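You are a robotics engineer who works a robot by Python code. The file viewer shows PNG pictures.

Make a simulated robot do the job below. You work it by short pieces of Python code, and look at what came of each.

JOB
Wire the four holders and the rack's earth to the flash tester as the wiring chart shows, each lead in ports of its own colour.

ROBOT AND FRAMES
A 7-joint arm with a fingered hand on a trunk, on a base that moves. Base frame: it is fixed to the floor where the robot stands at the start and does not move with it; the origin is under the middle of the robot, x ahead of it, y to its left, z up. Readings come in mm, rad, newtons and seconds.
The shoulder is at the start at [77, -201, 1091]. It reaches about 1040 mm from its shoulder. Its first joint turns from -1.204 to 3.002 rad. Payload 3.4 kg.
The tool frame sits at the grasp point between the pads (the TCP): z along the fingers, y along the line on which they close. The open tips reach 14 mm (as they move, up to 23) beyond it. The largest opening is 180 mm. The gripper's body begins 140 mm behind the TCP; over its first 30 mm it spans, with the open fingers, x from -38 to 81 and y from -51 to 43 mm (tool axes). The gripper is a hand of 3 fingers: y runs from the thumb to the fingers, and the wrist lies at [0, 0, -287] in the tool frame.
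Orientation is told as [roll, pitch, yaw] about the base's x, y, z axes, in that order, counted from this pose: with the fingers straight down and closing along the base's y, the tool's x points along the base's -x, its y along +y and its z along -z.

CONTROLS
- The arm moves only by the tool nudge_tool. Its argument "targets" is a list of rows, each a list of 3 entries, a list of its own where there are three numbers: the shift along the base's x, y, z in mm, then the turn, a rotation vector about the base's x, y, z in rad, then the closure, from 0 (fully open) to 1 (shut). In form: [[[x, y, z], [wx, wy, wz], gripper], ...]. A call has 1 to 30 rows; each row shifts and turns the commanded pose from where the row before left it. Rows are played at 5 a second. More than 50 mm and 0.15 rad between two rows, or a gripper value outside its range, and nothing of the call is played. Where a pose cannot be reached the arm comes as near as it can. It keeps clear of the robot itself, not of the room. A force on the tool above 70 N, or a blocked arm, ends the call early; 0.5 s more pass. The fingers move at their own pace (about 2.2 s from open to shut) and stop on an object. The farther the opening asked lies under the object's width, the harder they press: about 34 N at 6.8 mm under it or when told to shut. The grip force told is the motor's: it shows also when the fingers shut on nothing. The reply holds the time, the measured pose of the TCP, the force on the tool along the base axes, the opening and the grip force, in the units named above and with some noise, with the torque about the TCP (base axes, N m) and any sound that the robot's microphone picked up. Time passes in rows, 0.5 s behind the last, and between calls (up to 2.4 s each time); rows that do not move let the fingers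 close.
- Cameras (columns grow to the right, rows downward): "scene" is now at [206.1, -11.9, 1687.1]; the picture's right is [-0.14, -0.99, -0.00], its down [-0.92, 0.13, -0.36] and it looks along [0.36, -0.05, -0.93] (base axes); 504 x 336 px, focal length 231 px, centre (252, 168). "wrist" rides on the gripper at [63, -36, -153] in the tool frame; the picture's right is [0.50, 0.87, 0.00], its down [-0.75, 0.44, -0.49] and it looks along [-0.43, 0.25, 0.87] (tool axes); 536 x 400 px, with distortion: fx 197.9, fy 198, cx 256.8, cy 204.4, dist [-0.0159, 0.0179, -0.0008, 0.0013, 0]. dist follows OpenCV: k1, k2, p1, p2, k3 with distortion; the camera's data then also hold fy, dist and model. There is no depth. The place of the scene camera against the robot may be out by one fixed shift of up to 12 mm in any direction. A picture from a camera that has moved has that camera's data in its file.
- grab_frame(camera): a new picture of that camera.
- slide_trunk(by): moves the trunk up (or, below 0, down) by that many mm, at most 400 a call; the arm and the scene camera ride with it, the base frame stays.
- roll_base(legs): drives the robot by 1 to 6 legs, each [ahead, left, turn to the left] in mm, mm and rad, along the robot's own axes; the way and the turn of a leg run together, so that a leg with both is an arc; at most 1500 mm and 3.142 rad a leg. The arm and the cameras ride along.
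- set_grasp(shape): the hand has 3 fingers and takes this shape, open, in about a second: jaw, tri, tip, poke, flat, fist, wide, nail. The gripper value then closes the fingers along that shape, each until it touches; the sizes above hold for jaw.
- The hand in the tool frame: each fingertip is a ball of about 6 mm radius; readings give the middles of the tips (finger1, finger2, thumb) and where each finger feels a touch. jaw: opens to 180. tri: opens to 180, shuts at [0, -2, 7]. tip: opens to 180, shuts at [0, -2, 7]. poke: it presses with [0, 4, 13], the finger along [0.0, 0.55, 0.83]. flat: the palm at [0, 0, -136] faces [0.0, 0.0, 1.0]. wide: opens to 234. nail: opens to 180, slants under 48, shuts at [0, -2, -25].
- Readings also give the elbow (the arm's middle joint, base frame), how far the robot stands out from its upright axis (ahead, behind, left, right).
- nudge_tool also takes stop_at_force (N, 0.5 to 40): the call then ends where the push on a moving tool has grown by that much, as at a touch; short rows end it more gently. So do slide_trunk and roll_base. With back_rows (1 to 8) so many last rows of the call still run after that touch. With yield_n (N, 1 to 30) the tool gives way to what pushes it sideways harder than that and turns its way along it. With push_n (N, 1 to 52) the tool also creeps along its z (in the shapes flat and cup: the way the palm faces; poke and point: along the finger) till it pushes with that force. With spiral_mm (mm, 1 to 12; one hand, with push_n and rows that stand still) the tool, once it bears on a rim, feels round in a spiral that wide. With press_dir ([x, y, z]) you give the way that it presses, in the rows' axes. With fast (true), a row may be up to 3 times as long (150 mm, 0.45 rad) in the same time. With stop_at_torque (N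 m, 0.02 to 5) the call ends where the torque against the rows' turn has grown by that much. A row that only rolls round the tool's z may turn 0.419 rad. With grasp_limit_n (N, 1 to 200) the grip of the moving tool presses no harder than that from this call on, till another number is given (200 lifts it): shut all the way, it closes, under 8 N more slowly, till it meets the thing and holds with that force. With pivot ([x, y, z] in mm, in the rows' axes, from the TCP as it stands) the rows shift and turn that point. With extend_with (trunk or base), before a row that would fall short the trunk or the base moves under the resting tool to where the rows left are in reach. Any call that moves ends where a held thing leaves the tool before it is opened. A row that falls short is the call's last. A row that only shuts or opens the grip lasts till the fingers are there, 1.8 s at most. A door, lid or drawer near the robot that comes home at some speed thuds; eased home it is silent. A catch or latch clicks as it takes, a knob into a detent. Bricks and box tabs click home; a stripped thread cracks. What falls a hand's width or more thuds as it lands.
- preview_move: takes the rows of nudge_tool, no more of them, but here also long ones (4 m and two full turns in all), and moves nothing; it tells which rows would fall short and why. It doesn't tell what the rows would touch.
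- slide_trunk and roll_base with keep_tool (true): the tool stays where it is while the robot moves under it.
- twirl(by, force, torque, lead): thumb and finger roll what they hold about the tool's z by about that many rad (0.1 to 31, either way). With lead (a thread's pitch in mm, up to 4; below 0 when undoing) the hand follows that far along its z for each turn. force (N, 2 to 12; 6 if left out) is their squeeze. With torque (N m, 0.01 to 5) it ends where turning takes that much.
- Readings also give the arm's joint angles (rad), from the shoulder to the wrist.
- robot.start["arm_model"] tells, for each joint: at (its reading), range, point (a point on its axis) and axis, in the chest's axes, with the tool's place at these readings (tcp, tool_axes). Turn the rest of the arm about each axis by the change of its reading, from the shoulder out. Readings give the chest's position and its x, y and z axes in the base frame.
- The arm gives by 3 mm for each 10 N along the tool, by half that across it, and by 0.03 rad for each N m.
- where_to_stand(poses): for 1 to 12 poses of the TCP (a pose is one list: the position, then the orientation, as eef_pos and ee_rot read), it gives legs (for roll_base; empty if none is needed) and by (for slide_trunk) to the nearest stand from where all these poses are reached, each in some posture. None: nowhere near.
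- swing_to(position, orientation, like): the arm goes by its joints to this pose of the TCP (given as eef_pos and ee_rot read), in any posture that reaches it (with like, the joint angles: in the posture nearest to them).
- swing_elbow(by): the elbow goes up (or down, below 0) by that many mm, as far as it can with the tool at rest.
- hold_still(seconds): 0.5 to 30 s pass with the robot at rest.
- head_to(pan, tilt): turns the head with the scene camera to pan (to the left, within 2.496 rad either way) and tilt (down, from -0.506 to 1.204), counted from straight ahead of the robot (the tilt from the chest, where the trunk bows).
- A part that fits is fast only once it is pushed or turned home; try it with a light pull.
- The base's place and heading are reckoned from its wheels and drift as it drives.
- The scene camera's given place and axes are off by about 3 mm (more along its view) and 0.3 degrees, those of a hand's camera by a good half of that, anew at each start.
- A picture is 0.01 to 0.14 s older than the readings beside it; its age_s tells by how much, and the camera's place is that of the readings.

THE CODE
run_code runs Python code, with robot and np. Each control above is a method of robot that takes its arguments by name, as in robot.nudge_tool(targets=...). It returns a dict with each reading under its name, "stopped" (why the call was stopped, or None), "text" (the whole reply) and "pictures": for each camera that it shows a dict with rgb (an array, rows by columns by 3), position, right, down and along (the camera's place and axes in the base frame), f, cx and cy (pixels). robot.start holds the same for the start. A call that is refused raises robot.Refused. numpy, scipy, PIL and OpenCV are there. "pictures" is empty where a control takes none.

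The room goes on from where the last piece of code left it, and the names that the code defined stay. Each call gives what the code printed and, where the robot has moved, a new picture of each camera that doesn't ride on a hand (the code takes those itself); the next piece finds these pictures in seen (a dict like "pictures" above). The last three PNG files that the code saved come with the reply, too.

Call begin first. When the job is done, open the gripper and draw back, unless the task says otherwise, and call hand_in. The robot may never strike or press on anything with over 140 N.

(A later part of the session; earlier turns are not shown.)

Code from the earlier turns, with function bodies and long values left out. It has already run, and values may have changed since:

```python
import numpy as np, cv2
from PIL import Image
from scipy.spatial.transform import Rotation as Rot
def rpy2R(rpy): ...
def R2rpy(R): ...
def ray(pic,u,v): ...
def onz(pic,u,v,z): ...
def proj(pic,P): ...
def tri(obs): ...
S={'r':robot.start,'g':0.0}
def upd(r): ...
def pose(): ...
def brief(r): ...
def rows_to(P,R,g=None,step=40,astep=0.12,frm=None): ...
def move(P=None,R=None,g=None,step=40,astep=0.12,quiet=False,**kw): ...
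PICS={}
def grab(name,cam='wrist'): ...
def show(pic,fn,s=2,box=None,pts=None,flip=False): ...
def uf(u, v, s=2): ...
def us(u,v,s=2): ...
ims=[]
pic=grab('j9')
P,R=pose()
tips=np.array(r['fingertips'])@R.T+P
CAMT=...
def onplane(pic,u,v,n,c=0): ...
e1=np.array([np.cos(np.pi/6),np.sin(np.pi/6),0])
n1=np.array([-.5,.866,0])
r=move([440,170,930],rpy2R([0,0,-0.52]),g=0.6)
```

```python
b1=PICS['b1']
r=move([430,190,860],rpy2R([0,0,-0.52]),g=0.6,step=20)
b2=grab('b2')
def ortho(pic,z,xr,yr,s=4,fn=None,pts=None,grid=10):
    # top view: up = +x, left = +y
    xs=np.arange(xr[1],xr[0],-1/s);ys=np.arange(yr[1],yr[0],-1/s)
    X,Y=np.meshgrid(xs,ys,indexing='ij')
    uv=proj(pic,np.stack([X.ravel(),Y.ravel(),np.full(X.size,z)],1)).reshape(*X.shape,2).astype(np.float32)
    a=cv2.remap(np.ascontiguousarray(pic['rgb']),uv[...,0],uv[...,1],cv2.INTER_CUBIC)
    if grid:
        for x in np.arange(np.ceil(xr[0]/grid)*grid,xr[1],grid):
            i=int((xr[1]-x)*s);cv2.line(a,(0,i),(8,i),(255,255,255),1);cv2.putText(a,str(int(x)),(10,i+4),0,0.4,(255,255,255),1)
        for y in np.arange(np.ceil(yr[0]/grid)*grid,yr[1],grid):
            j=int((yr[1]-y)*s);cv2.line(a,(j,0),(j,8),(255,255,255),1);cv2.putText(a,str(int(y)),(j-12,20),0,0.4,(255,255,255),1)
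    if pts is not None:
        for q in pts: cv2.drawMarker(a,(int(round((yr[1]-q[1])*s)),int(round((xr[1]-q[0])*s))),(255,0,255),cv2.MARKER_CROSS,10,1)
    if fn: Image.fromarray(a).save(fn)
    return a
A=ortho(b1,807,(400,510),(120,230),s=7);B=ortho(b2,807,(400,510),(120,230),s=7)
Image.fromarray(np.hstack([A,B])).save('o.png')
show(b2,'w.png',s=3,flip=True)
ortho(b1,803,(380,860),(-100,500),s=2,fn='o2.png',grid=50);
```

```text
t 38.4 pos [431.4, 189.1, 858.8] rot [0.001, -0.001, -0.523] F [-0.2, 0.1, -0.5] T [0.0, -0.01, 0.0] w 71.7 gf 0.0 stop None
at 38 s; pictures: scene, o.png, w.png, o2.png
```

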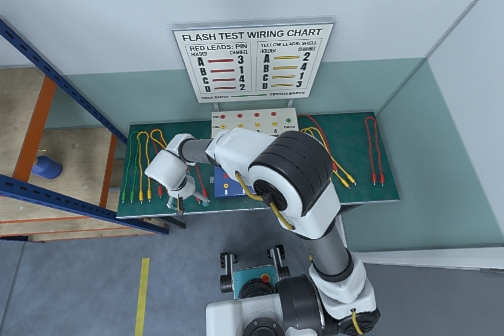

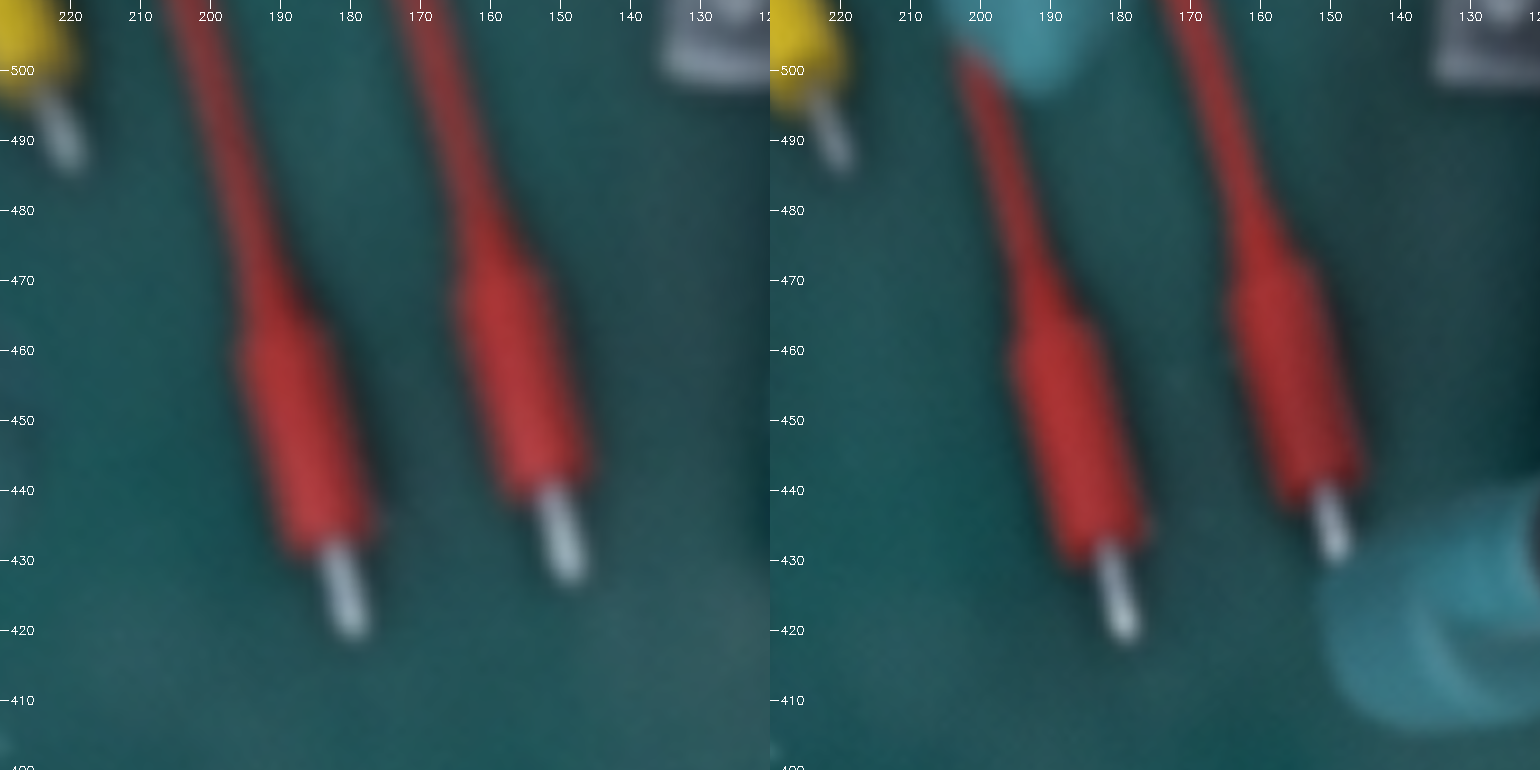

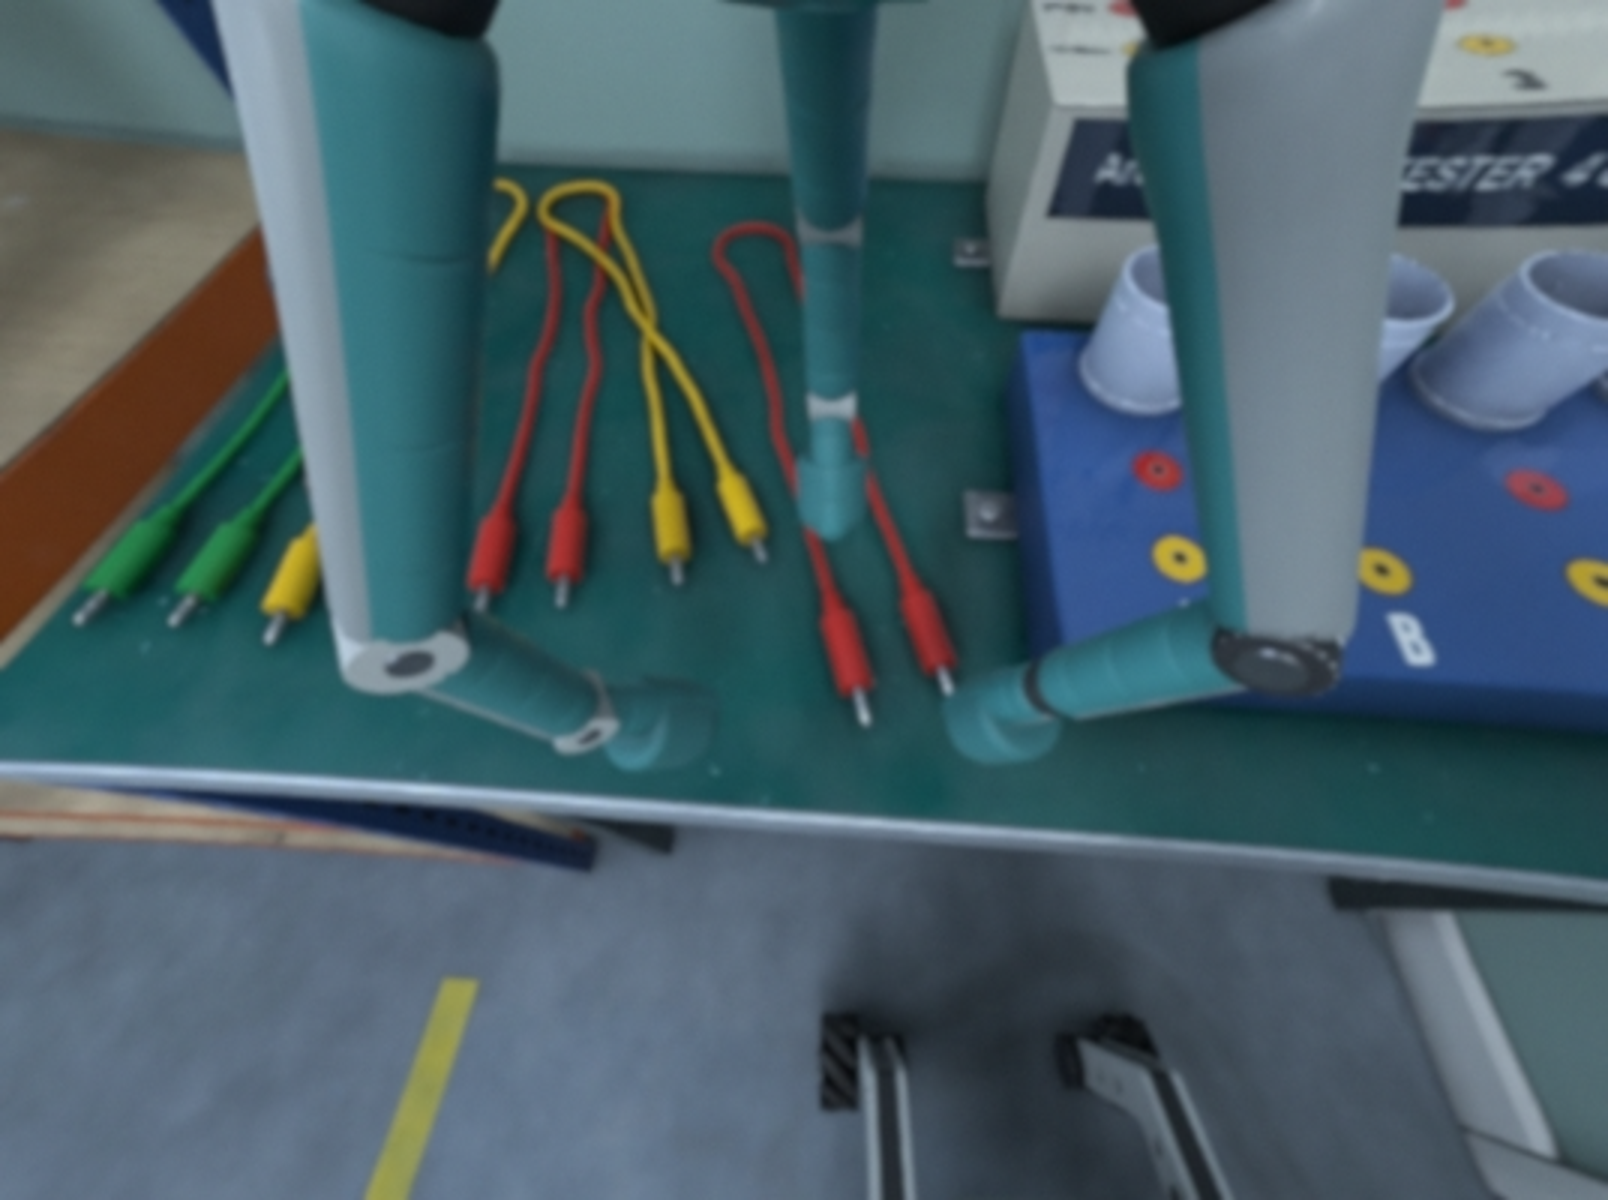

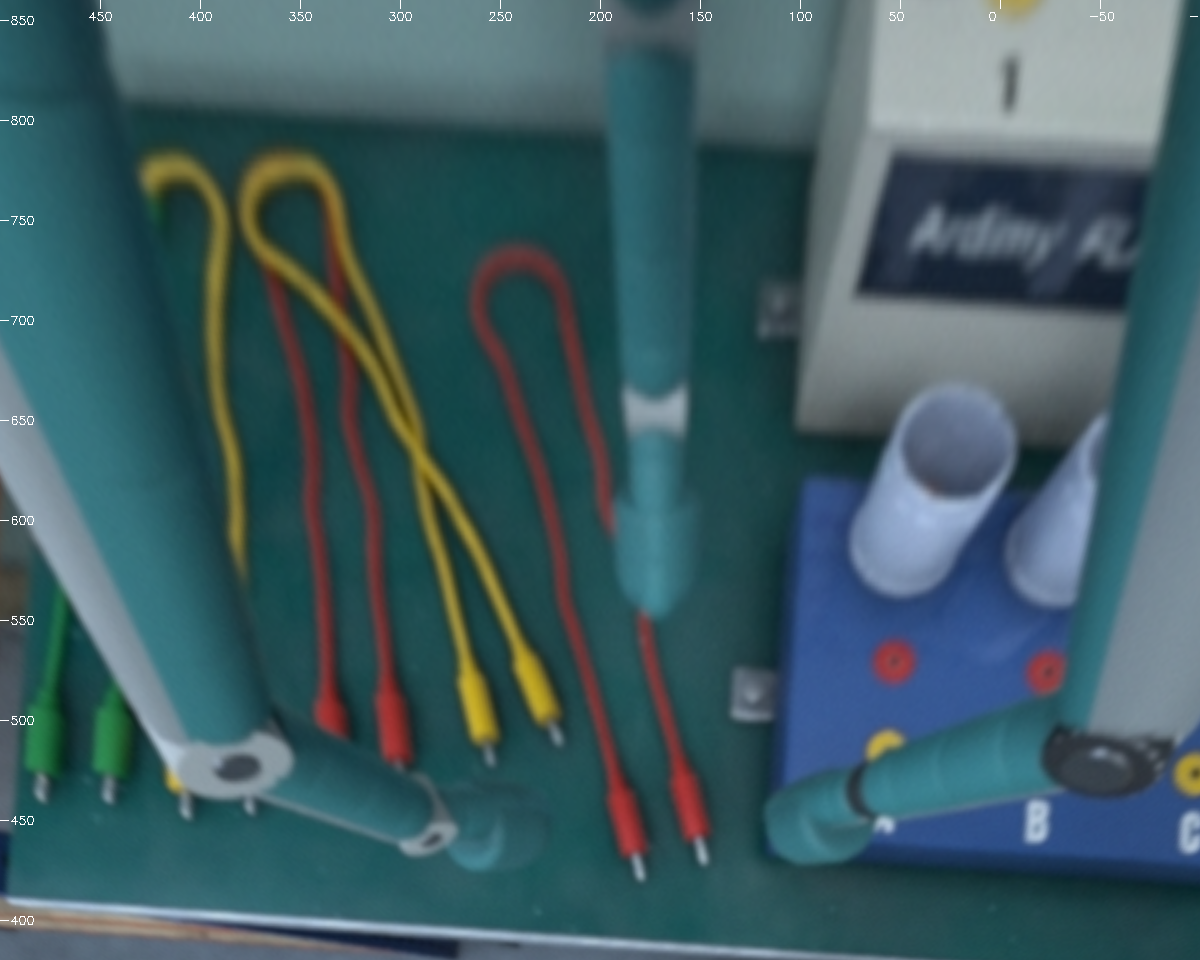

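```python
def settle(t=0.5):
    return upd(robot.hold_still(seconds=t))
move([430,190,990],g=0.0,quiet=True)
CAL=[]
for i,(P,yaw) in enumerate([([500,0,980],-0.52),([500,-120,960],0.0),([560,-60,980],0.6),([520,-40,960],1.4),([520,-100,960],2.2),([500,-60,960],3.0),([540,-60,960],3.9),([560,-60,980],4.7)]):
    r=move(P,rpy2R([0,0,yaw]))
    r=settle(); print(r['eef_pos'],r['ee_rot'],r['joint angles'],r['elbow'])
    CAL.append(grab(f'c{i}'))
Image.fromarray(np.vstack([np.hstack([c['rgb'] for c in CAL[:3]]),np.hstack([c['rgb'] for c in CAL[3:6]]),np.hstack([c['rgb'] for c in CAL[5:8]])])).save('w.png')
```

```text
t 41.7 pos [501.4, 0.1, 982.5] rot [0.004, 0.0, -0.519] F [0.5, 0.7, -1.1] T [-0.03, 0.02, 0.03] w 179.9 gf 0.1 stop None
[502.5, -0.5, 980.5] [0.001, 0.001, -0.519] [2.71, 0.284, -2.363, 1.731, -0.67, 1.182, 2.967] [314.8, -288.7, 1382.6]
t 43.7 pos [500.7, -118.1, 957.2] rot [0.009, 0.003, 0.008] F [0.4, 1.1, 0.6] T [0.0, 0.05, -0.02] w 179.9 gf 0.0 stop None
[500.7, -118.3, 957.3] [0.007, 0.004, 0.006] [2.562, 0.665, -2.203, 1.84, -1.0, 1.363, 2.478] [313.8, -417.4, 1306.7]
t 45.9 pos [557.5, -61.4, 979.9] rot [-0.003, -0.009, 0.602] F [-0.1, -0.5, -0.1] T [-0.03, 0.0, 0.04] w 179.9 gf 0.1 stop None
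[557.9, -61.4, 979.6] [-0.001, -0.004, 0.601] [2.429, 0.501, -2.056, 1.585, -1.007, 1.454, 1.88] [365.3, -360.6, 1292.4]
t 48.4 pos [518.7, -39.8, 961.3] rot [0.0, -0.006, 1.395] F [-0.3, 0.3, -0.1] T [0.02, -0.03, -0.04] w 179.9 gf 0.1 stop None
[519.1, -39.8, 961.1] [0.0, -0.006, 1.395] [2.344, 0.517, -1.936, 1.7, -1.084, 1.461, 1.239] [375.6, -365.7, 1274.4]
t 50.9 pos [521.6, -101.2, 959.9] rot [0.001, 0.003, 2.2] F [0.6, 0.7, -0.6] T [-0.02, -0.04, 0.03] w 179.9 gf 0.1 stop None
[521.6, -101.3, 959.8] [0.001, 0.001, 2.2] [2.264, 0.674, -1.845, 1.745, -1.185, 1.56, 0.384] [354.4, -417.1, 1241.7]
t 53.4 pos [498.4, -57.5, 960.7] rot [-0.004, 0.001, 3.002] F [0.0, -0.2, -0.9] T [-0.03, -0.01, -0.01] w 179.9 gf 0.1 stop None
[498.3, -57.5, 960.9] [-0.004, 0.0, 3.002] [2.15, 0.604, -1.719, 1.773, -1.232, 1.588, -0.283] [379.1, -393.9, 1234.0]
t 56.0 pos [539.3, -60.1, 958.8] rot [-0.006, 0.004, -2.384] F [0.3, -0.1, 0.3] T [-0.04, 0.01, 0.0] w 179.9 gf 0.0 stop None
[539.4, -59.9, 958.8] [-0.006, 0.005, -2.384] [2.058, 0.576, -1.623, 1.639, -1.302, 1.667, -1.258] [395.8, -383.0, 1209.1]
t 58.6 pos [561.5, -59.9, 979.8] rot [0.003, 0.004, -1.582] F [0.0, -0.1, 0.3] T [0.03, 0.0, -0.01] w 179.9 gf 0.2 stop None
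[561.5, -59.7, 979.9] [0.005, 0.004, -1.584] [2.032, 0.546, -1.555, 1.545, -1.333, 1.735, -2.108] [403.4, -375.2, 1203.1]
at 59 s; pictures: scene, w.png
```

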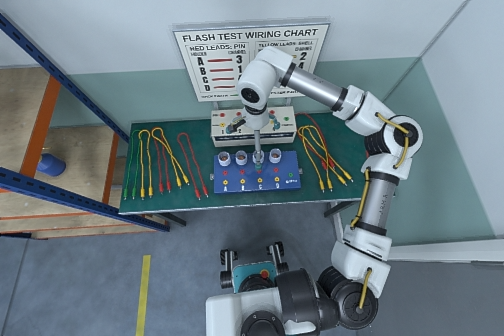

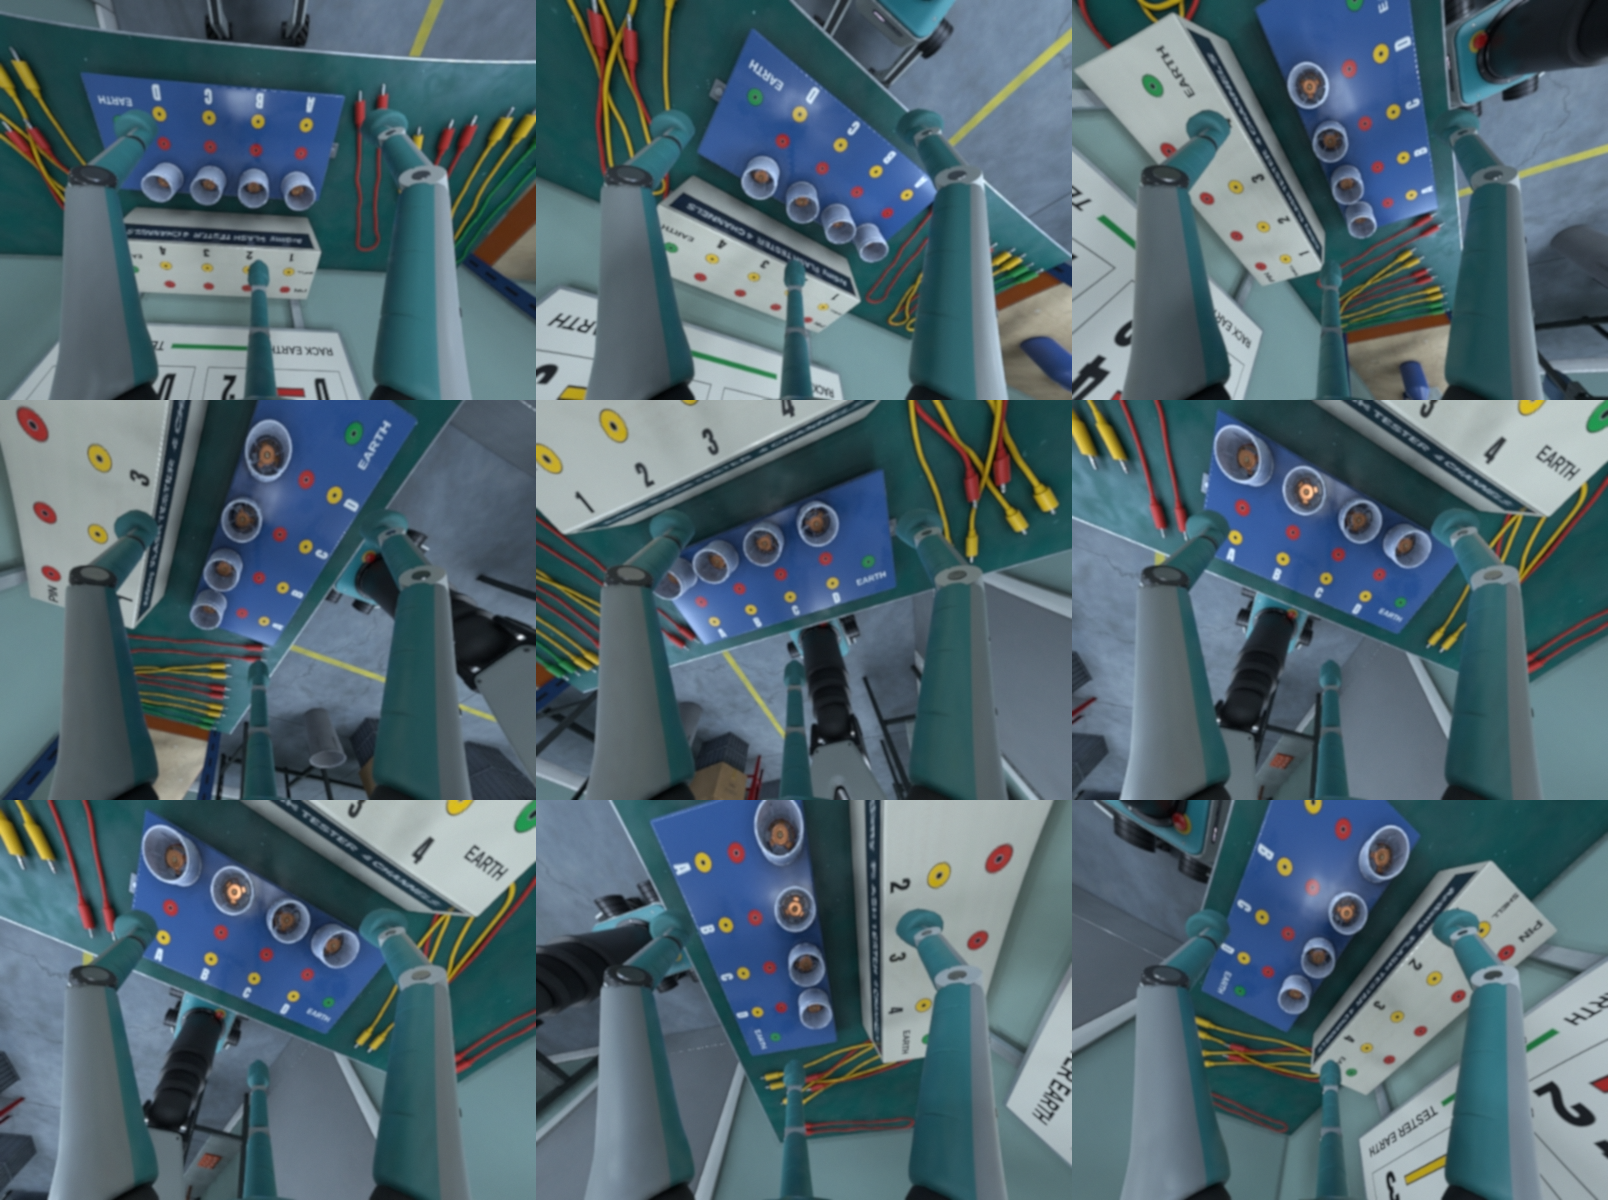

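```python
from scipy.optimize import least_squares
PORT={}
ex=np.array([0.997,-0.072,0]);ey=np.array([0.072,0.997,0])
for i,L in enumerate('ABCD'):
    PORT[L+'y']=np.array([470.6,70.5,832])-ey*69*i; PORT[L+'r']=PORT[L+'y']+ex*40
    PORT[f'{i+1}y']=np.array([696.4,55.5,896])-ey*69*i; PORT[f'{i+1}r']=PORT[f'{i+1}y']+ex*46
PORT['Rg']=np.array([467.7,-193.2,832.]);PORT['Tg']=np.array([695,-210,896.])
def patch(pic,C,half=18,s=2):
    g=np.arange(-half,half+1e-6,1/s); X,Y=np.meshgrid(g,g,indexing='ij')
    uv=proj(pic,np.stack([X.ravel()+C[0],Y.ravel()+C[1],np.full(X.size,C[2])],1)).reshape(*X.shape,2).astype(np.float32)
    ok=uv[...,0].min()>0 and uv[...,1].min()>0 and uv[...,0].max()<pic['rgb'].shape[1]-1 and uv[...,1].max()<pic['rgb'].shape[0]-1
    return cv2.remap(np.ascontiguousarray(pic['rgb']),uv[...,0],uv[...,1],cv2.INTER_LINEAR).astype(float),X,Y,ok
def chroma(a,c):
    R_,G_,B_=a[...,0],a[...,1],a[...,2]
    if c=='r': return R_-(G_+B_)/2
    if c=='y': return (R_+G_)/2-B_
    return G_-(R_+B_)/2
def findport(pic,C,c,half=17):
    C=np.array(C,float)
    if (C-pic['position'])@pic['along']<60: return None
    for it in range(3):
        a,X,Y,ok=patch(pic,C,half)
        if not ok: return None
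        m=chroma(a,c); rr=np.hypot(X,Y)
        bg=np.median(m[rr>half-3]); hi=np.percentile(m,93)
        if hi-bg<25: return None
        wgt=np.clip((m-bg)/(hi-bg)*2.5-0.75,0,1)*(rr<half-2)
        # fill the hole
        b=(wgt>0.5).astype(np.uint8); cs,_=cv2.findContours(b,cv2.RETR_EXTERNAL,cv2.CHAIN_APPROX_NONE)
        if not cs: return None
        cn=max(cs,key=cv2.contourArea); f=np.zeros_like(b); cv2.drawContours(f,[cn],-1,1,-1)
        wgt=np.maximum(wgt*cv2.dilate(f,np.ones((7,7),np.uint8)),cv2.erode(f,np.ones((5,5),np.uint8)))
        A=wgt.sum(); cx=(wgt*X).sum()/A; cy=(wgt*Y).sum()/A
        C[:2]+=[cx,cy]
    cov=np.cov(np.stack([X.ravel(),Y.ravel()]),aweights=wgt.ravel()); ev=np.sqrt(np.linalg.eigvalsh(cov))*2
    return C,ev
OBS=[]
for k,pic in enumerate(CAL+[PICS['b1'],PICS['b2'],PICS['a1']]):
    out=[]
    for n,C in PORT.items():
        f=findport(pic,C,n[1])
        if f is None: continue
        Q,ev=f
        if ev[0]>7.5 and ev[1]/ev[0]<1.15 and ev[1]<11.5:
            OBS.append((k,n,proj(pic,Q)[0])); out.append(f"{n}({Q[0]-C[0]:.1f},{Q[1]-C[1]:.1f};{ev.mean():.1f})")
    print(k,' '.join(out))
ALLP=CAL+[PICS['b1'],PICS['b2'],PICS['a1']]
def corr(pic,x):
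    # x: shift in camera axes (3), rotation in camera axes (3)
    M=np.stack([pic['right'],pic['down'],pic['along']],1); U,_,Vt=np.linalg.svd(M); M=U@Vt
    M2=M@Rot.from_rotvec(x[3:6]).as_matrix(); q=dict(pic)
    q['position']=pic['position']+M@x[:3]; q['right'],q['down'],q['along']=M2[:,0],M2[:,1],M2[:,2]
    return q
names=sorted({o[1] for o in OBS})
def res(x):
    cp=[corr(p_,x[:6]) for p_ in ALLP]; PP=x[6:].reshape(-1,3)
    r_=[(proj(cp[k],PP[names.index(n)])[0]-uv) for k,n,uv in OBS]
    return np.concatenate(r_+[x[:3]/20,x[3:6]/0.03]+[(PP-np.array([PORT[n] for n in names])).ravel()/100])
x0=np.concatenate([np.zeros(6)]+[PORT[n] for n in names])
sol=least_squares(res,x0,loss='soft_l1',f_scale=0.3)
print(sol.x[:6],'rms',np.sqrt(np.mean(sol.fun[:2*len(OBS)]**2)))
for n,P_ in zip(names,sol.x[6:].reshape(-1,3)): print(n,P_,sum(o[1]==n for o in OBS))
for k in range(len(ALLP)):
    rr=np.array([sol.fun[2*i:2*i+2] for i,o in enumerate(OBS) if o[0]==k]); 
    if len(rr): print(k,rr.mean(0),rr.std(0))
```

```text
0 Ay(-0.4,-0.9;9.6) Ar(0.3,-0.9;9.8) 1y(1.1,-1.4;9.3) 1r(1.9,-1.2;9.4) By(-0.1,-1.3;9.6) Br(0.5,-1.2;9.8) Cy(0.1,-1.6;9.6) Cr(0.7,-1.5;9.8) 3y(1.7,-2.5;9.4) 3r(2.9,-2.5;9.5) Dy(0.4,-1.9;9.7) Dr(0.9,-1.8;9.7) 4y(1.7,-3.0;9.3) 4r(2.8,-3.0;9.5)
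1 Ay(0.0,1.1;9.7) Ar(0.8,1.3;9.9) 1y(2.7,2.6;9.7) By(0.4,0.7;9.7) Br(1.1,0.9;10.0) 2r(4.7,1.9;9.6) Cy(0.7,0.4;9.6) Cr(1.5,0.6;9.8) 3y(3.5,0.7;9.4) 3r(5.0,0.9;9.4) Dy(1.2,0.1;9.6) Dr(1.9,0.2;9.8) 4y(3.9,-0.1;9.4) 4r(5.5,0.0;9.4) Rg(0.7,-0.7;9.4) Tg(-0.8,0.9;9.3)
2 Ay(-2.6,1.5;9.8) Ar(-1.7,1.7;9.9) 1y(-1.0,2.1;9.3) 1r(0.3,2.0;9.4) By(-2.5,1.3;9.7) Br(-1.6,1.3;9.8) 2y(-0.8,1.4;9.3) 2r(0.6,1.4;9.4) Cy(-2.3,1.1;9.6) Cr(-1.5,1.1;9.8) 3y(-0.6,0.7;9.2) 3r(0.8,0.8;9.3) Dy(-2.0,0.8;9.5) Dr(-1.3,0.8;9.6) Tg(-5.4,1.2;8.9)
3 Ay(-1.8,-0.6;9.8) Ar(-1.0,-0.4;10.0) 1r(1.2,0.4;9.2) By(-1.6,-1.0;9.7) Br(-0.7,-0.8;9.8) 2y(0.1,-0.5;9.1) 2r(1.4,-0.4;9.1) Cy(-1.4,-1.3;9.6) Cr(-0.6,-1.1;9.7) 3y(0.3,-1.3;9.1) Dy(-1.2,-1.7;9.5) Dr(-0.4,-1.5;9.6) Rg(-1.8,-2.4;9.3)
4 Ay(-3.1,0.0;9.8) Ar(-2.2,-0.0;9.9) By(-2.8,-0.3;9.8) Br(-2.2,-0.3;9.8) Cy(-2.6,-0.6;9.8) Cr(-2.0,-0.5;9.8) Dy(-2.5,-0.8;9.8) Dr(-1.9,-0.7;9.8) Rg(-3.3,-1.3;9.6)
5 Ay(-1.0,0.0;9.7) Ar(-0.2,-0.1;9.6) By(-0.8,-0.6;9.7) Br(-0.1,-0.5;9.7) Cy(-0.6,-0.9;9.7) Cr(0.1,-0.9;9.8) Dy(-0.4,-1.1;9.8) Dr(0.3,-1.1;9.9) Rg(-1.2,-1.7;9.7)
6 Ay(-1.3,-0.3;9.4) Ar(-0.6,-0.2;9.5) By(-1.1,-0.4;9.5) Br(-0.4,-0.4;9.6) 2y(-0.0,-1.2;9.0) 2r(1.1,-1.1;9.1) Cy(-0.9,-0.5;9.7) Cr(-0.2,-0.4;9.8) 3r(1.3,-1.5;9.1) Dy(-0.7,-0.7;9.7) Dr(-0.1,-0.6;9.9) 4y(0.3,-1.9;9.2) Rg(-1.3,-1.0;9.9)
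7 1r(2.6,-0.0;9.0) By(0.3,-0.7;9.5) Br(0.8,-0.6;9.7) 2y(1.5,-1.0;9.2) 2r(2.7,-0.8;9.3) Cy(0.5,-0.9;9.6) Cr(1.2,-0.7;9.8) 3y(1.8,-1.6;9.3) 3r(2.9,-1.4;9.3) Dy(0.8,-1.1;9.7) Dr(1.6,-1.0;9.9) 4y(1.9,-2.0;9.3) 4r(3.3,-1.8;9.4) Rg(0.2,-1.3;9.7) Tg(-3.3,-0.8;9.1)
8 Ar(1.6,-2.4;9.7) 1y(2.7,-3.7;9.7) 1r(3.8,-3.7;9.7) Cy(1.3,-2.5;9.6) Dr(2.0,-2.3;9.8) 4y(2.6,-4.2;9.7)
9 Ay(1.9,-4.5;9.6) Ar(2.9,-4.3;9.8) By(1.9,-6.0;9.4) 3y(10.0,-10.9;9.9)
10 Ay(1.2,-0.1;10.0) Ar(1.8,-0.0;10.2) 1y(1.6,-0.1;10.0) 1r(2.5,-0.2;10.1) By(1.6,-0.1;9.9) Br(2.1,-0.0;10.2) 2y(1.9,-0.4;9.8) 2r(2.5,-0.1;9.9) Cy(1.8,0.1;9.9) Cr(2.5,0.1;10.2) 3y(1.6,-0.2;9.8) 3r(2.9,-0.1;10.1) Dy(2.2,0.1;9.9) Dr(2.8,0.2;10.1) 4y(2.6,-0.5;10.0) Rg(1.5,-0.2;9.9) Tg(-2.6,1.2;9.5)
[-0.871 -1.379  3.389  0.001  0.002 -0.003] rms 0.441440231469689
1r [740.392  51.279 895.685] 6
1y [693.49   54.241 896.   ] 5
2r [735.525 -17.135 896.215] 6
2y [689.203 -14.036 896.038] 5
3r [730.04  -84.984 896.868] 6
3y [684.982 -82.505 896.219] 7
4r [ 727.413 -153.9    896.1  ] 3
4y [ 681.595 -151.275  894.408] 6
Ar [509.904  66.141 832.504] 10
Ay [469.808  68.641 832.586] 9
Br [505.479  -2.31  832.173] 9
By [465.573   0.139 832.632] 10
Cr [500.948 -70.507 832.56 ] 9
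Cy [461.074 -67.787 831.726] 10
Dr [ 496.632 -138.717  831.746] 10
Dy [ 456.499 -135.964  833.219] 9
Rg [ 468.095 -193.394  832.471] 7
Tg [ 688.123 -206.863  897.081] 4
0 [0.443 0.163] [0.119 0.129]
1 [ 0.387 -0.236] [0.213 0.253]
2 [-0.736 -0.127] [0.229 0.114]
3 [-0.176  0.495] [0.191 0.2  ]
4 [-0.574 -0.622] [0.225 0.284]
5 [0.39  0.282] [0.132 0.156]
6 [0.564 0.402] [0.272 0.265]
7 [-0.448 -0.161] [0.19  0.186]
8 [-0.587 -0.001] [0.592 0.275]
9 [-0.072 -0.348] [0.066 0.152]
10 [ 0.072 -0.081] [0.123 0.105]
at 59 s; pictures: none, as the robot has not moved
```

```python
def model(m):
    phi,sp,x0_,y0_,z0_,dr,x1,y1,z1,dt,gx,gy,tx,ty=m
    ex=np.array([np.cos(phi),np.sin(phi),0]);ey=np.array([-np.sin(phi),np.cos(phi),0]);D={}
    for i,L in enumerate('ABCD'):
        D[L+'y']=np.array([x0_,y0_,z0_])-ey*sp*i; D[L+'r']=D[L+'y']+ex*dr
        D[f'{i+1}y']=np.array([x1,y1,z1])-ey*sp*i; D[f'{i+1}r']=D[f'{i+1}y']+ex*dt
    D['Rg']=np.array([gx,gy,z0_]);D['Tg']=np.array([tx,ty,z1]);return D
m0=np.array([-0.065,68.3,469.8,68.6,832.4,40,693.5,54.2,896,46,468.1,-193.4,688,-207])
def res2(x):
    D=model(x[6:20]); E=x[20:].reshape(-1,6)
    cp=[corr(corr(p_,x[:6]),E[i]) for i,p_ in enumerate(ALLP)]
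    r_=[(proj(cp[k],D[n])[0]-uv)/0.12 for k,n,uv in OBS]
    return np.concatenate(r_+[x[:3]/2.5,x[3:6]/0.004,(E[:,:3]/0.5).ravel(),(E[:,3:]/0.002).ravel()])
sol=least_squares(res2,np.concatenate([np.zeros(6),m0,np.zeros(6*len(ALLP))]),loss='soft_l1',x_scale='jac')
HE=sol.x[:6].copy();M0=sol.x[6:20].copy()
print(HE*[1,1,1,1000,1000,1000],M0,np.sqrt(np.mean(sol.fun[:2*len(OBS)]**2))*.12); print(sol.x[20:].reshape(-1,6)*[1,1,1,1000,1000,1000])
PORT=model(M0)
ct=[]
for p_ in CAL:
    P,R=p_['tcp']; ct.append(np.concatenate([(p_['position']-P)@R,p_['right']@R,p_['down']@R,p_['along']@R]))
print(np.array(ct)); 
move([520,100,980],rpy2R([0,0,4.7]),g=0.9,quiet=True)
move([440,245,900],rpy2R([0,0,4.7]),g=0.9)
move([440,245,835],step=20)
r=upd(robot.nudge_tool(targets=[[[0,0,-1.5],[0,0,0],0.9]]*22,stop_at_force=3)); print(r['text'])
r=settle(1); brief(r)
show(grab('t'),'w.png',s=2)
```

```text
[-0.697  0.004  0.078 -0.937  0.709 -0.74 ] [  -0.068   68.201  470.106   68.336  836.442   40.08   693.172   53.305  900.573   46.316  467.518 -192.774  687.686 -207.588] 0.05151528767226054
[[ 0.279  0.068  0.057 -0.491  0.86  -0.268]
 [ 0.687 -0.097  0.297  1.162  0.7    2.114]
 [-0.932 -0.316  0.157  0.349  0.101 -0.238]
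 [ 0.013  0.236  0.387 -1.435 -0.504  0.667]
 [-0.386 -0.243 -0.578  1.427 -0.781 -1.246]
 [ 0.099  0.153  0.271 -1.078  1.562 -0.601]
 [ 0.357  0.906 -0.171 -0.214  0.56   0.064]
 [-0.191  0.024 -0.235  0.394 -2.484  0.458]
 [ 0.067  0.038 -1.014  0.134 -1.974 -1.676]
 [-0.382 -0.066  0.484 -1.388  0.269  0.467]
 [ 0.088 -0.341 -0.156  0.734  0.829  0.187]]
[[  62.264  -36.477 -154.274    0.499    0.866   -0.001   -0.754    0.434   -0.492   -0.426    0.247    0.87 ]
 [  60.248  -37.466 -154.026    0.502    0.865    0.      -0.752    0.437   -0.493   -0.427    0.247    0.87 ]
 [  61.277  -35.075 -153.911    0.498    0.867    0.002   -0.754    0.435   -0.493   -0.428    0.244    0.87 ]
 [  61.542  -38.315 -153.472    0.502    0.865   -0.002   -0.754    0.436   -0.491   -0.424    0.247    0.871]
 [  62.182  -35.958 -152.374    0.5      0.866    0.001   -0.754    0.436   -0.491   -0.426    0.245    0.871]
 [  63.877  -36.146 -152.957    0.498    0.868   -0.001   -0.756    0.433   -0.491   -0.426    0.245    0.871]
 [  64.142  -36.632 -152.364    0.5      0.866   -0.001   -0.753    0.434   -0.494   -0.428    0.248    0.869]
 [  62.051  -34.55  -152.928    0.501    0.865   -0.001   -0.754    0.435   -0.492   -0.426    0.247    0.87 ]]
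t 62.5 pos [440.5, 243.5, 897.9] rot [0.003, 0.0, -1.579] F [-0.5, -0.5, -0.9] T [0.01, -0.04, 0.01] w 17.7 gf 0.2 stop None
t 64.0 pos [440.4, 248.8, 836.0] rot [0.001, 0.002, -1.579] F [0.7, -0.8, -0.5] T [-0.04, 0.04, 0.01] w 17.7 gf 0.0 stop None
time: 68.2
eef_pos: [439.7, 247.1, 813.6]
ee_rot: [0.001, 0.002, -1.579]
force: [-0.2, 0.3, 0.9]
torque: [0.02, -0.04, -0.01]
width: 18.3
grip_force: 0.1
shape: jaw
fingertips: [[14.6, 8.6, 6.4], [-13.0, 8.1, 6.9], [-0.4, -15.6, 6.8]]
touch: [[12.7, 7.2, 15.3], -, -]
joint angles: [1.866, -0.162, -1.686, 1.356, -1.436, 1.463, -1.63]
elbow: [445.1, -106.8, 1134.5]
joints allow a turn about the tool's z of: [4.712, -1.222]
trunk travel left (down, up): [-208.0, 335.0]
robot x, y, heading: [-0.6, -0.1, 0.004]
stands out: [550.0, 256.0, 333.0, 269.0]
chest position: [59.0, -1.1, 1101.5]
chest axes: [[0.9829, 0.0001, -0.1839], [0.0, 1.0, 0.0007], [0.1839, -0.0007, 0.9829]]
head pan, tilt: [-0.136, 1.201]
stopped in row 19: the force on the tool changed by as much as was asked; the commanded pose now lies on the row's line, as far along as the tool got
t 69.2 pos [439.8, 247.2, 813.7] rot [0.001, 0.002, -1.579] F [0.1, -0.5, 0.7] T [0.01, -0.04, 0.0] w 18.5 gf 0.1 stop None
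at 69 s; pictures: scene, w.png
```

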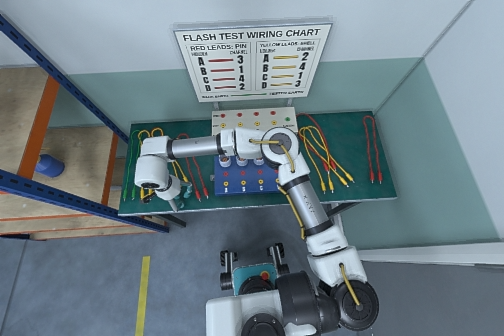

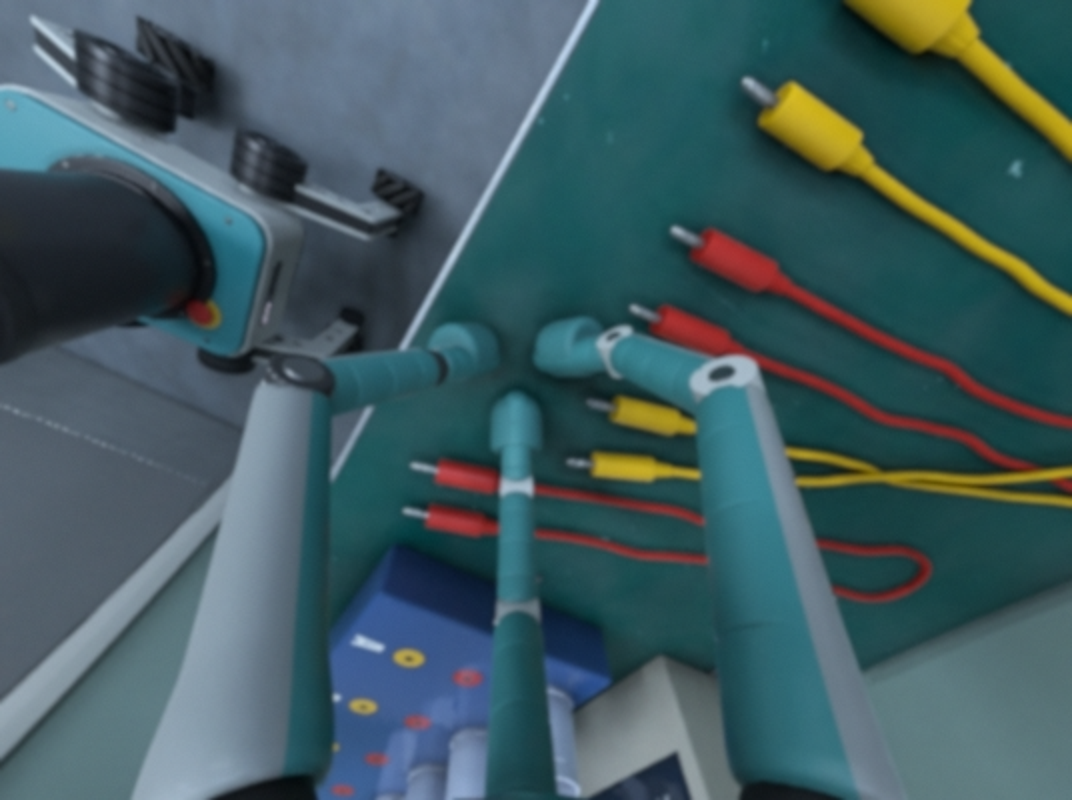

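```python
move([440,245,870],step=20)
for i in range(8):
    r=settle(0.5); g=robot.grab_frame(camera='wrist'); pic=g['pictures']['wrist']; P,R=pose()
    print(r['time'],r['eef_pos'],r['ee_rot'],pic['position'],(pic['position']-P)@R,pic['along'],r['robot x, y, heading'])
print(g.keys())
```

```text
t 70.5 pos [440.7, 246.3, 869.7] rot [0.0, 0.003, -1.578] F [0.3, 0.4, 0.1] T [0.0, 0.0, 0.0] w 18.5 gf 0.0 stop None
71.0 [440.8, 246.4, 869.8] [0.002, 0.003, -1.578] [ 406.7  309.2 1022.6] [  63.011  -34.246 -152.68 ] [ 0.244 -0.427 -0.871] [-0.5, -0.1, 0.004]
71.5 [440.8, 246.4, 869.7] [0.002, 0.003, -1.578] [ 406.7  309.2 1022.5] [  63.011  -34.246 -152.68 ] [ 0.244 -0.427 -0.871] [-0.5, -0.1, 0.004]
72.0 [440.7, 246.4, 869.7] [0.0, 0.003, -1.578] [ 406.6  309.2 1022.5] [  63.011  -34.552 -152.612] [ 0.244 -0.427 -0.871] [-0.5, -0.1, 0.004]
72.5 [440.8, 246.4, 869.7] [0.002, 0.003, -1.578] [ 406.7  309.2 1022.5] [  63.011  -34.246 -152.68 ] [ 0.244 -0.427 -0.871] [-0.5, -0.1, 0.004]
73.0 [440.8, 246.4, 869.7] [0.002, 0.003, -1.578] [ 406.7  309.2 1022.5] [  63.011  -34.246 -152.68 ] [ 0.244 -0.427 -0.871] [-0.5, -0.1, 0.004]
73.5 [440.8, 246.4, 869.7] [0.002, 0.003, -1.578] [ 406.7  309.2 1022.5] [  63.011  -34.246 -152.68 ] [ 0.244 -0.427 -0.871] [-0.5, -0.1, 0.004]
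74.0 [440.8, 246.4, 869.7] [0.0, 0.003, -1.578] [ 406.7  309.2 1022.5] [  63.011  -34.552 -152.612] [ 0.244 -0.427 -0.871] [-0.5, -0.1, 0.004]
74.5 [440.8, 246.4, 869.7] [0.0, 0.003, -1.578] [ 406.7  309.2 1022.4] [  63.011  -34.552 -152.512] [ 0.244 -0.427 -0.871] [-0.5, -0.1, 0.004]
dict_keys(['stopped', 'text', 'taken', 'pictures'])
at 75 s; pictures: scene
```

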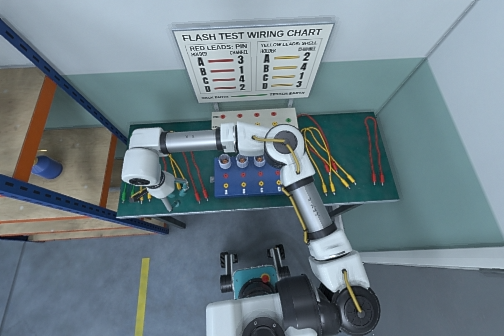

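```python
ZB=799.5
def unit(v): v=np.array(v,float); return v/np.linalg.norm(v)
EF={'th':np.array([0,-1.,0]),'f1':np.array([.866025,.5,0]),'f2':np.array([-.866025,.5,0])}
def frameR(zt,eT,T='th'):
    A=np.stack([EF[T],[0,0,1],np.cross(EF[T],[0,0,1])],1); B=np.stack([eT,zt,np.cross(eT,zt)],1)
    return B@A.T
Z=np.array([0,0,1.])
def pickpose(F,a,s=18,al=45,T='th',h=6.5,d=14.4):
    a=unit([a[0],a[1],0]); al=np.radians(al)
    zt=-Z*np.cos(al)+a*np.sin(al); eT=a*np.cos(al)+Z*np.sin(al)
    R=frameR(zt,eT,T); Sm=np.array([F[0],F[1],ZB+h])-a*s
    return Sm-7*zt+d/2*eT,R
def g_of_d(d): return 1-(2*d-12)/180
def prev(P,R,frm=None):
    p0,Ra=pose() if frm is None else frm
    return robot.preview_move(targets=[[(np.array(P)-p0).tolist(),Rot.from_matrix(R@Ra.T).as_rotvec().tolist(),S['g']]])['text']
# camera in tool (nominal as given) and true tool pose from the camera
MC=np.stack([CAMT['right'],CAMT['down'],CAMT['along']],1);U,_,Vt=np.linalg.svd(MC);MC=U@Vt
CPOS=np.array([62.6,-36.1,-153.0])
def toolpose(pic):
    M=np.stack([pic['right'],pic['down'],pic['along']],1);U,_,Vt=np.linalg.svd(M);M=U@Vt
    R=M@MC.T; return pic['position']-R@CPOS,R
F1=np.array([432.5,182.3]);a1_=np.array([-0.974,-0.226])
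for al in (35,45,55):
    P,R=pickpose(F1,a1_,al=al); print(al,P,R2rpy(R)); print(prev(P,R))
    print(robot.where_to_stand(poses=[list(P)+list(R2rpy(R))])['text'])
```

```text
35 [448.2   185.943 815.864] [-0.611  0.    -1.343]
every row is in reach
fingertips at the last pose, as now bent (base frame): [[447.0, 199.0, 806.0], [454.0, 172.0, 807.0], [432.0, 181.0, 820.0]]
legs: [[75.0, 75.0, 0.0]]
by: 0.0
45 [449.896 186.337 816.041] [-0.785  0.    -1.343]
every row is in reach
fingertips at the last pose, as now bent (base frame): [[447.0, 199.0, 806.0], [454.0, 172.0, 806.0], [435.0, 182.0, 823.0]]
legs: [[75.0, 75.0, 0.0]]
by: -100.0
55 [451.597 186.731 815.913] [-0.96   0.    -1.343]
would fall short: row 1 (row 1: joint 2, 6 at its end (1 is at the shoulder); short by 9.0 mm and 0.122 rad; the last pose is in reach with the trunk moved by -150.0 mm; with extend_with the robot looks for a place from which the rows are in reach)
fingertips at the last pose, as now bent (base frame): [[446.0, 199.0, 806.0], [454.0, 172.0, 806.0], [438.0, 182.0, 825.0]]
legs: [[75.0, 75.0, 0.0]]
by: -100.0
at 75 s; pictures: scene
```

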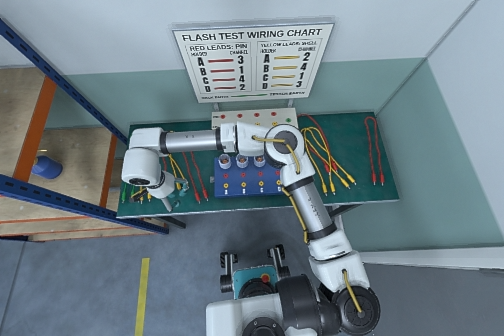

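```python
P,R=pickpose(F1,a1_,al=45)
move([440,200,880],quiet=True)
move(P+[0,0,60],R,g=g_of_d(20))
move(P+[0,0,25],R,step=15)
r=settle(); print(r['text'])
pic=grab('p1'); print(toolpose(pic)[0],R2rpy(toolpose(pic)[1]))
F3=np.array([*F1,806]);a3=unit([*a1_,0])
show(pic,'w.png',s=3)
show(pic,'w2.png',s=8,box=(190,130,340,260),pts=proj(pic,[F3,F3+14*a3,F3-30*a3]))
```

```text
t 77.7 pos [452.0, 187.0, 877.0] rot [-0.786, -0.002, -1.342] F [-0.4, -0.5, 0.1] T [-0.03, -0.04, -0.01] w 27.9 gf 0.1 stop None
t 79.6 pos [450.4, 185.2, 839.9] rot [-0.786, -0.004, -1.342] F [0.1, 0.5, -0.9] T [0.02, -0.03, -0.03] w 27.9 gf 0.1 stop None
time: 80.1
eef_pos: [450.5, 185.2, 840.0]
ee_rot: [-0.786, -0.004, -1.344]
force: [0.2, -0.1, -0.4]
mean force: [-0.09, 0.4, 0.26]
torque: [0.0, 0.01, 0.02]
width: 27.9
grip_force: 0.0
shape: jaw
fingertips: [[18.0, 9.9, 7.7], [-18.2, 9.5, 6.9], [-0.7, -19.7, 7.0]]
joint angles: [1.806, -0.312, -2.07, 0.614, -0.654, 1.96, -2.473]
elbow: [434.9, -56.0, 1092.2]
trunk travel left (down, up): [-200.0, 342.0]
robot x, y, heading: [-0.5, -0.1, 0.004]
stands out: [748.0, 256.0, 293.0, 276.0]
chest position: [61.8, -0.8, 1094.2]
chest axes: [[0.9809, 0.0001, -0.1945], [0.0, 1.0, 0.0005], [0.1945, -0.0005, 0.9809]]
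head pan, tilt: [-0.136, 1.201]
[451.327 186.399 841.549] [-0.788 -0.006 -1.343]
at 80 s; pictures: scene, w.png, w2.png
```

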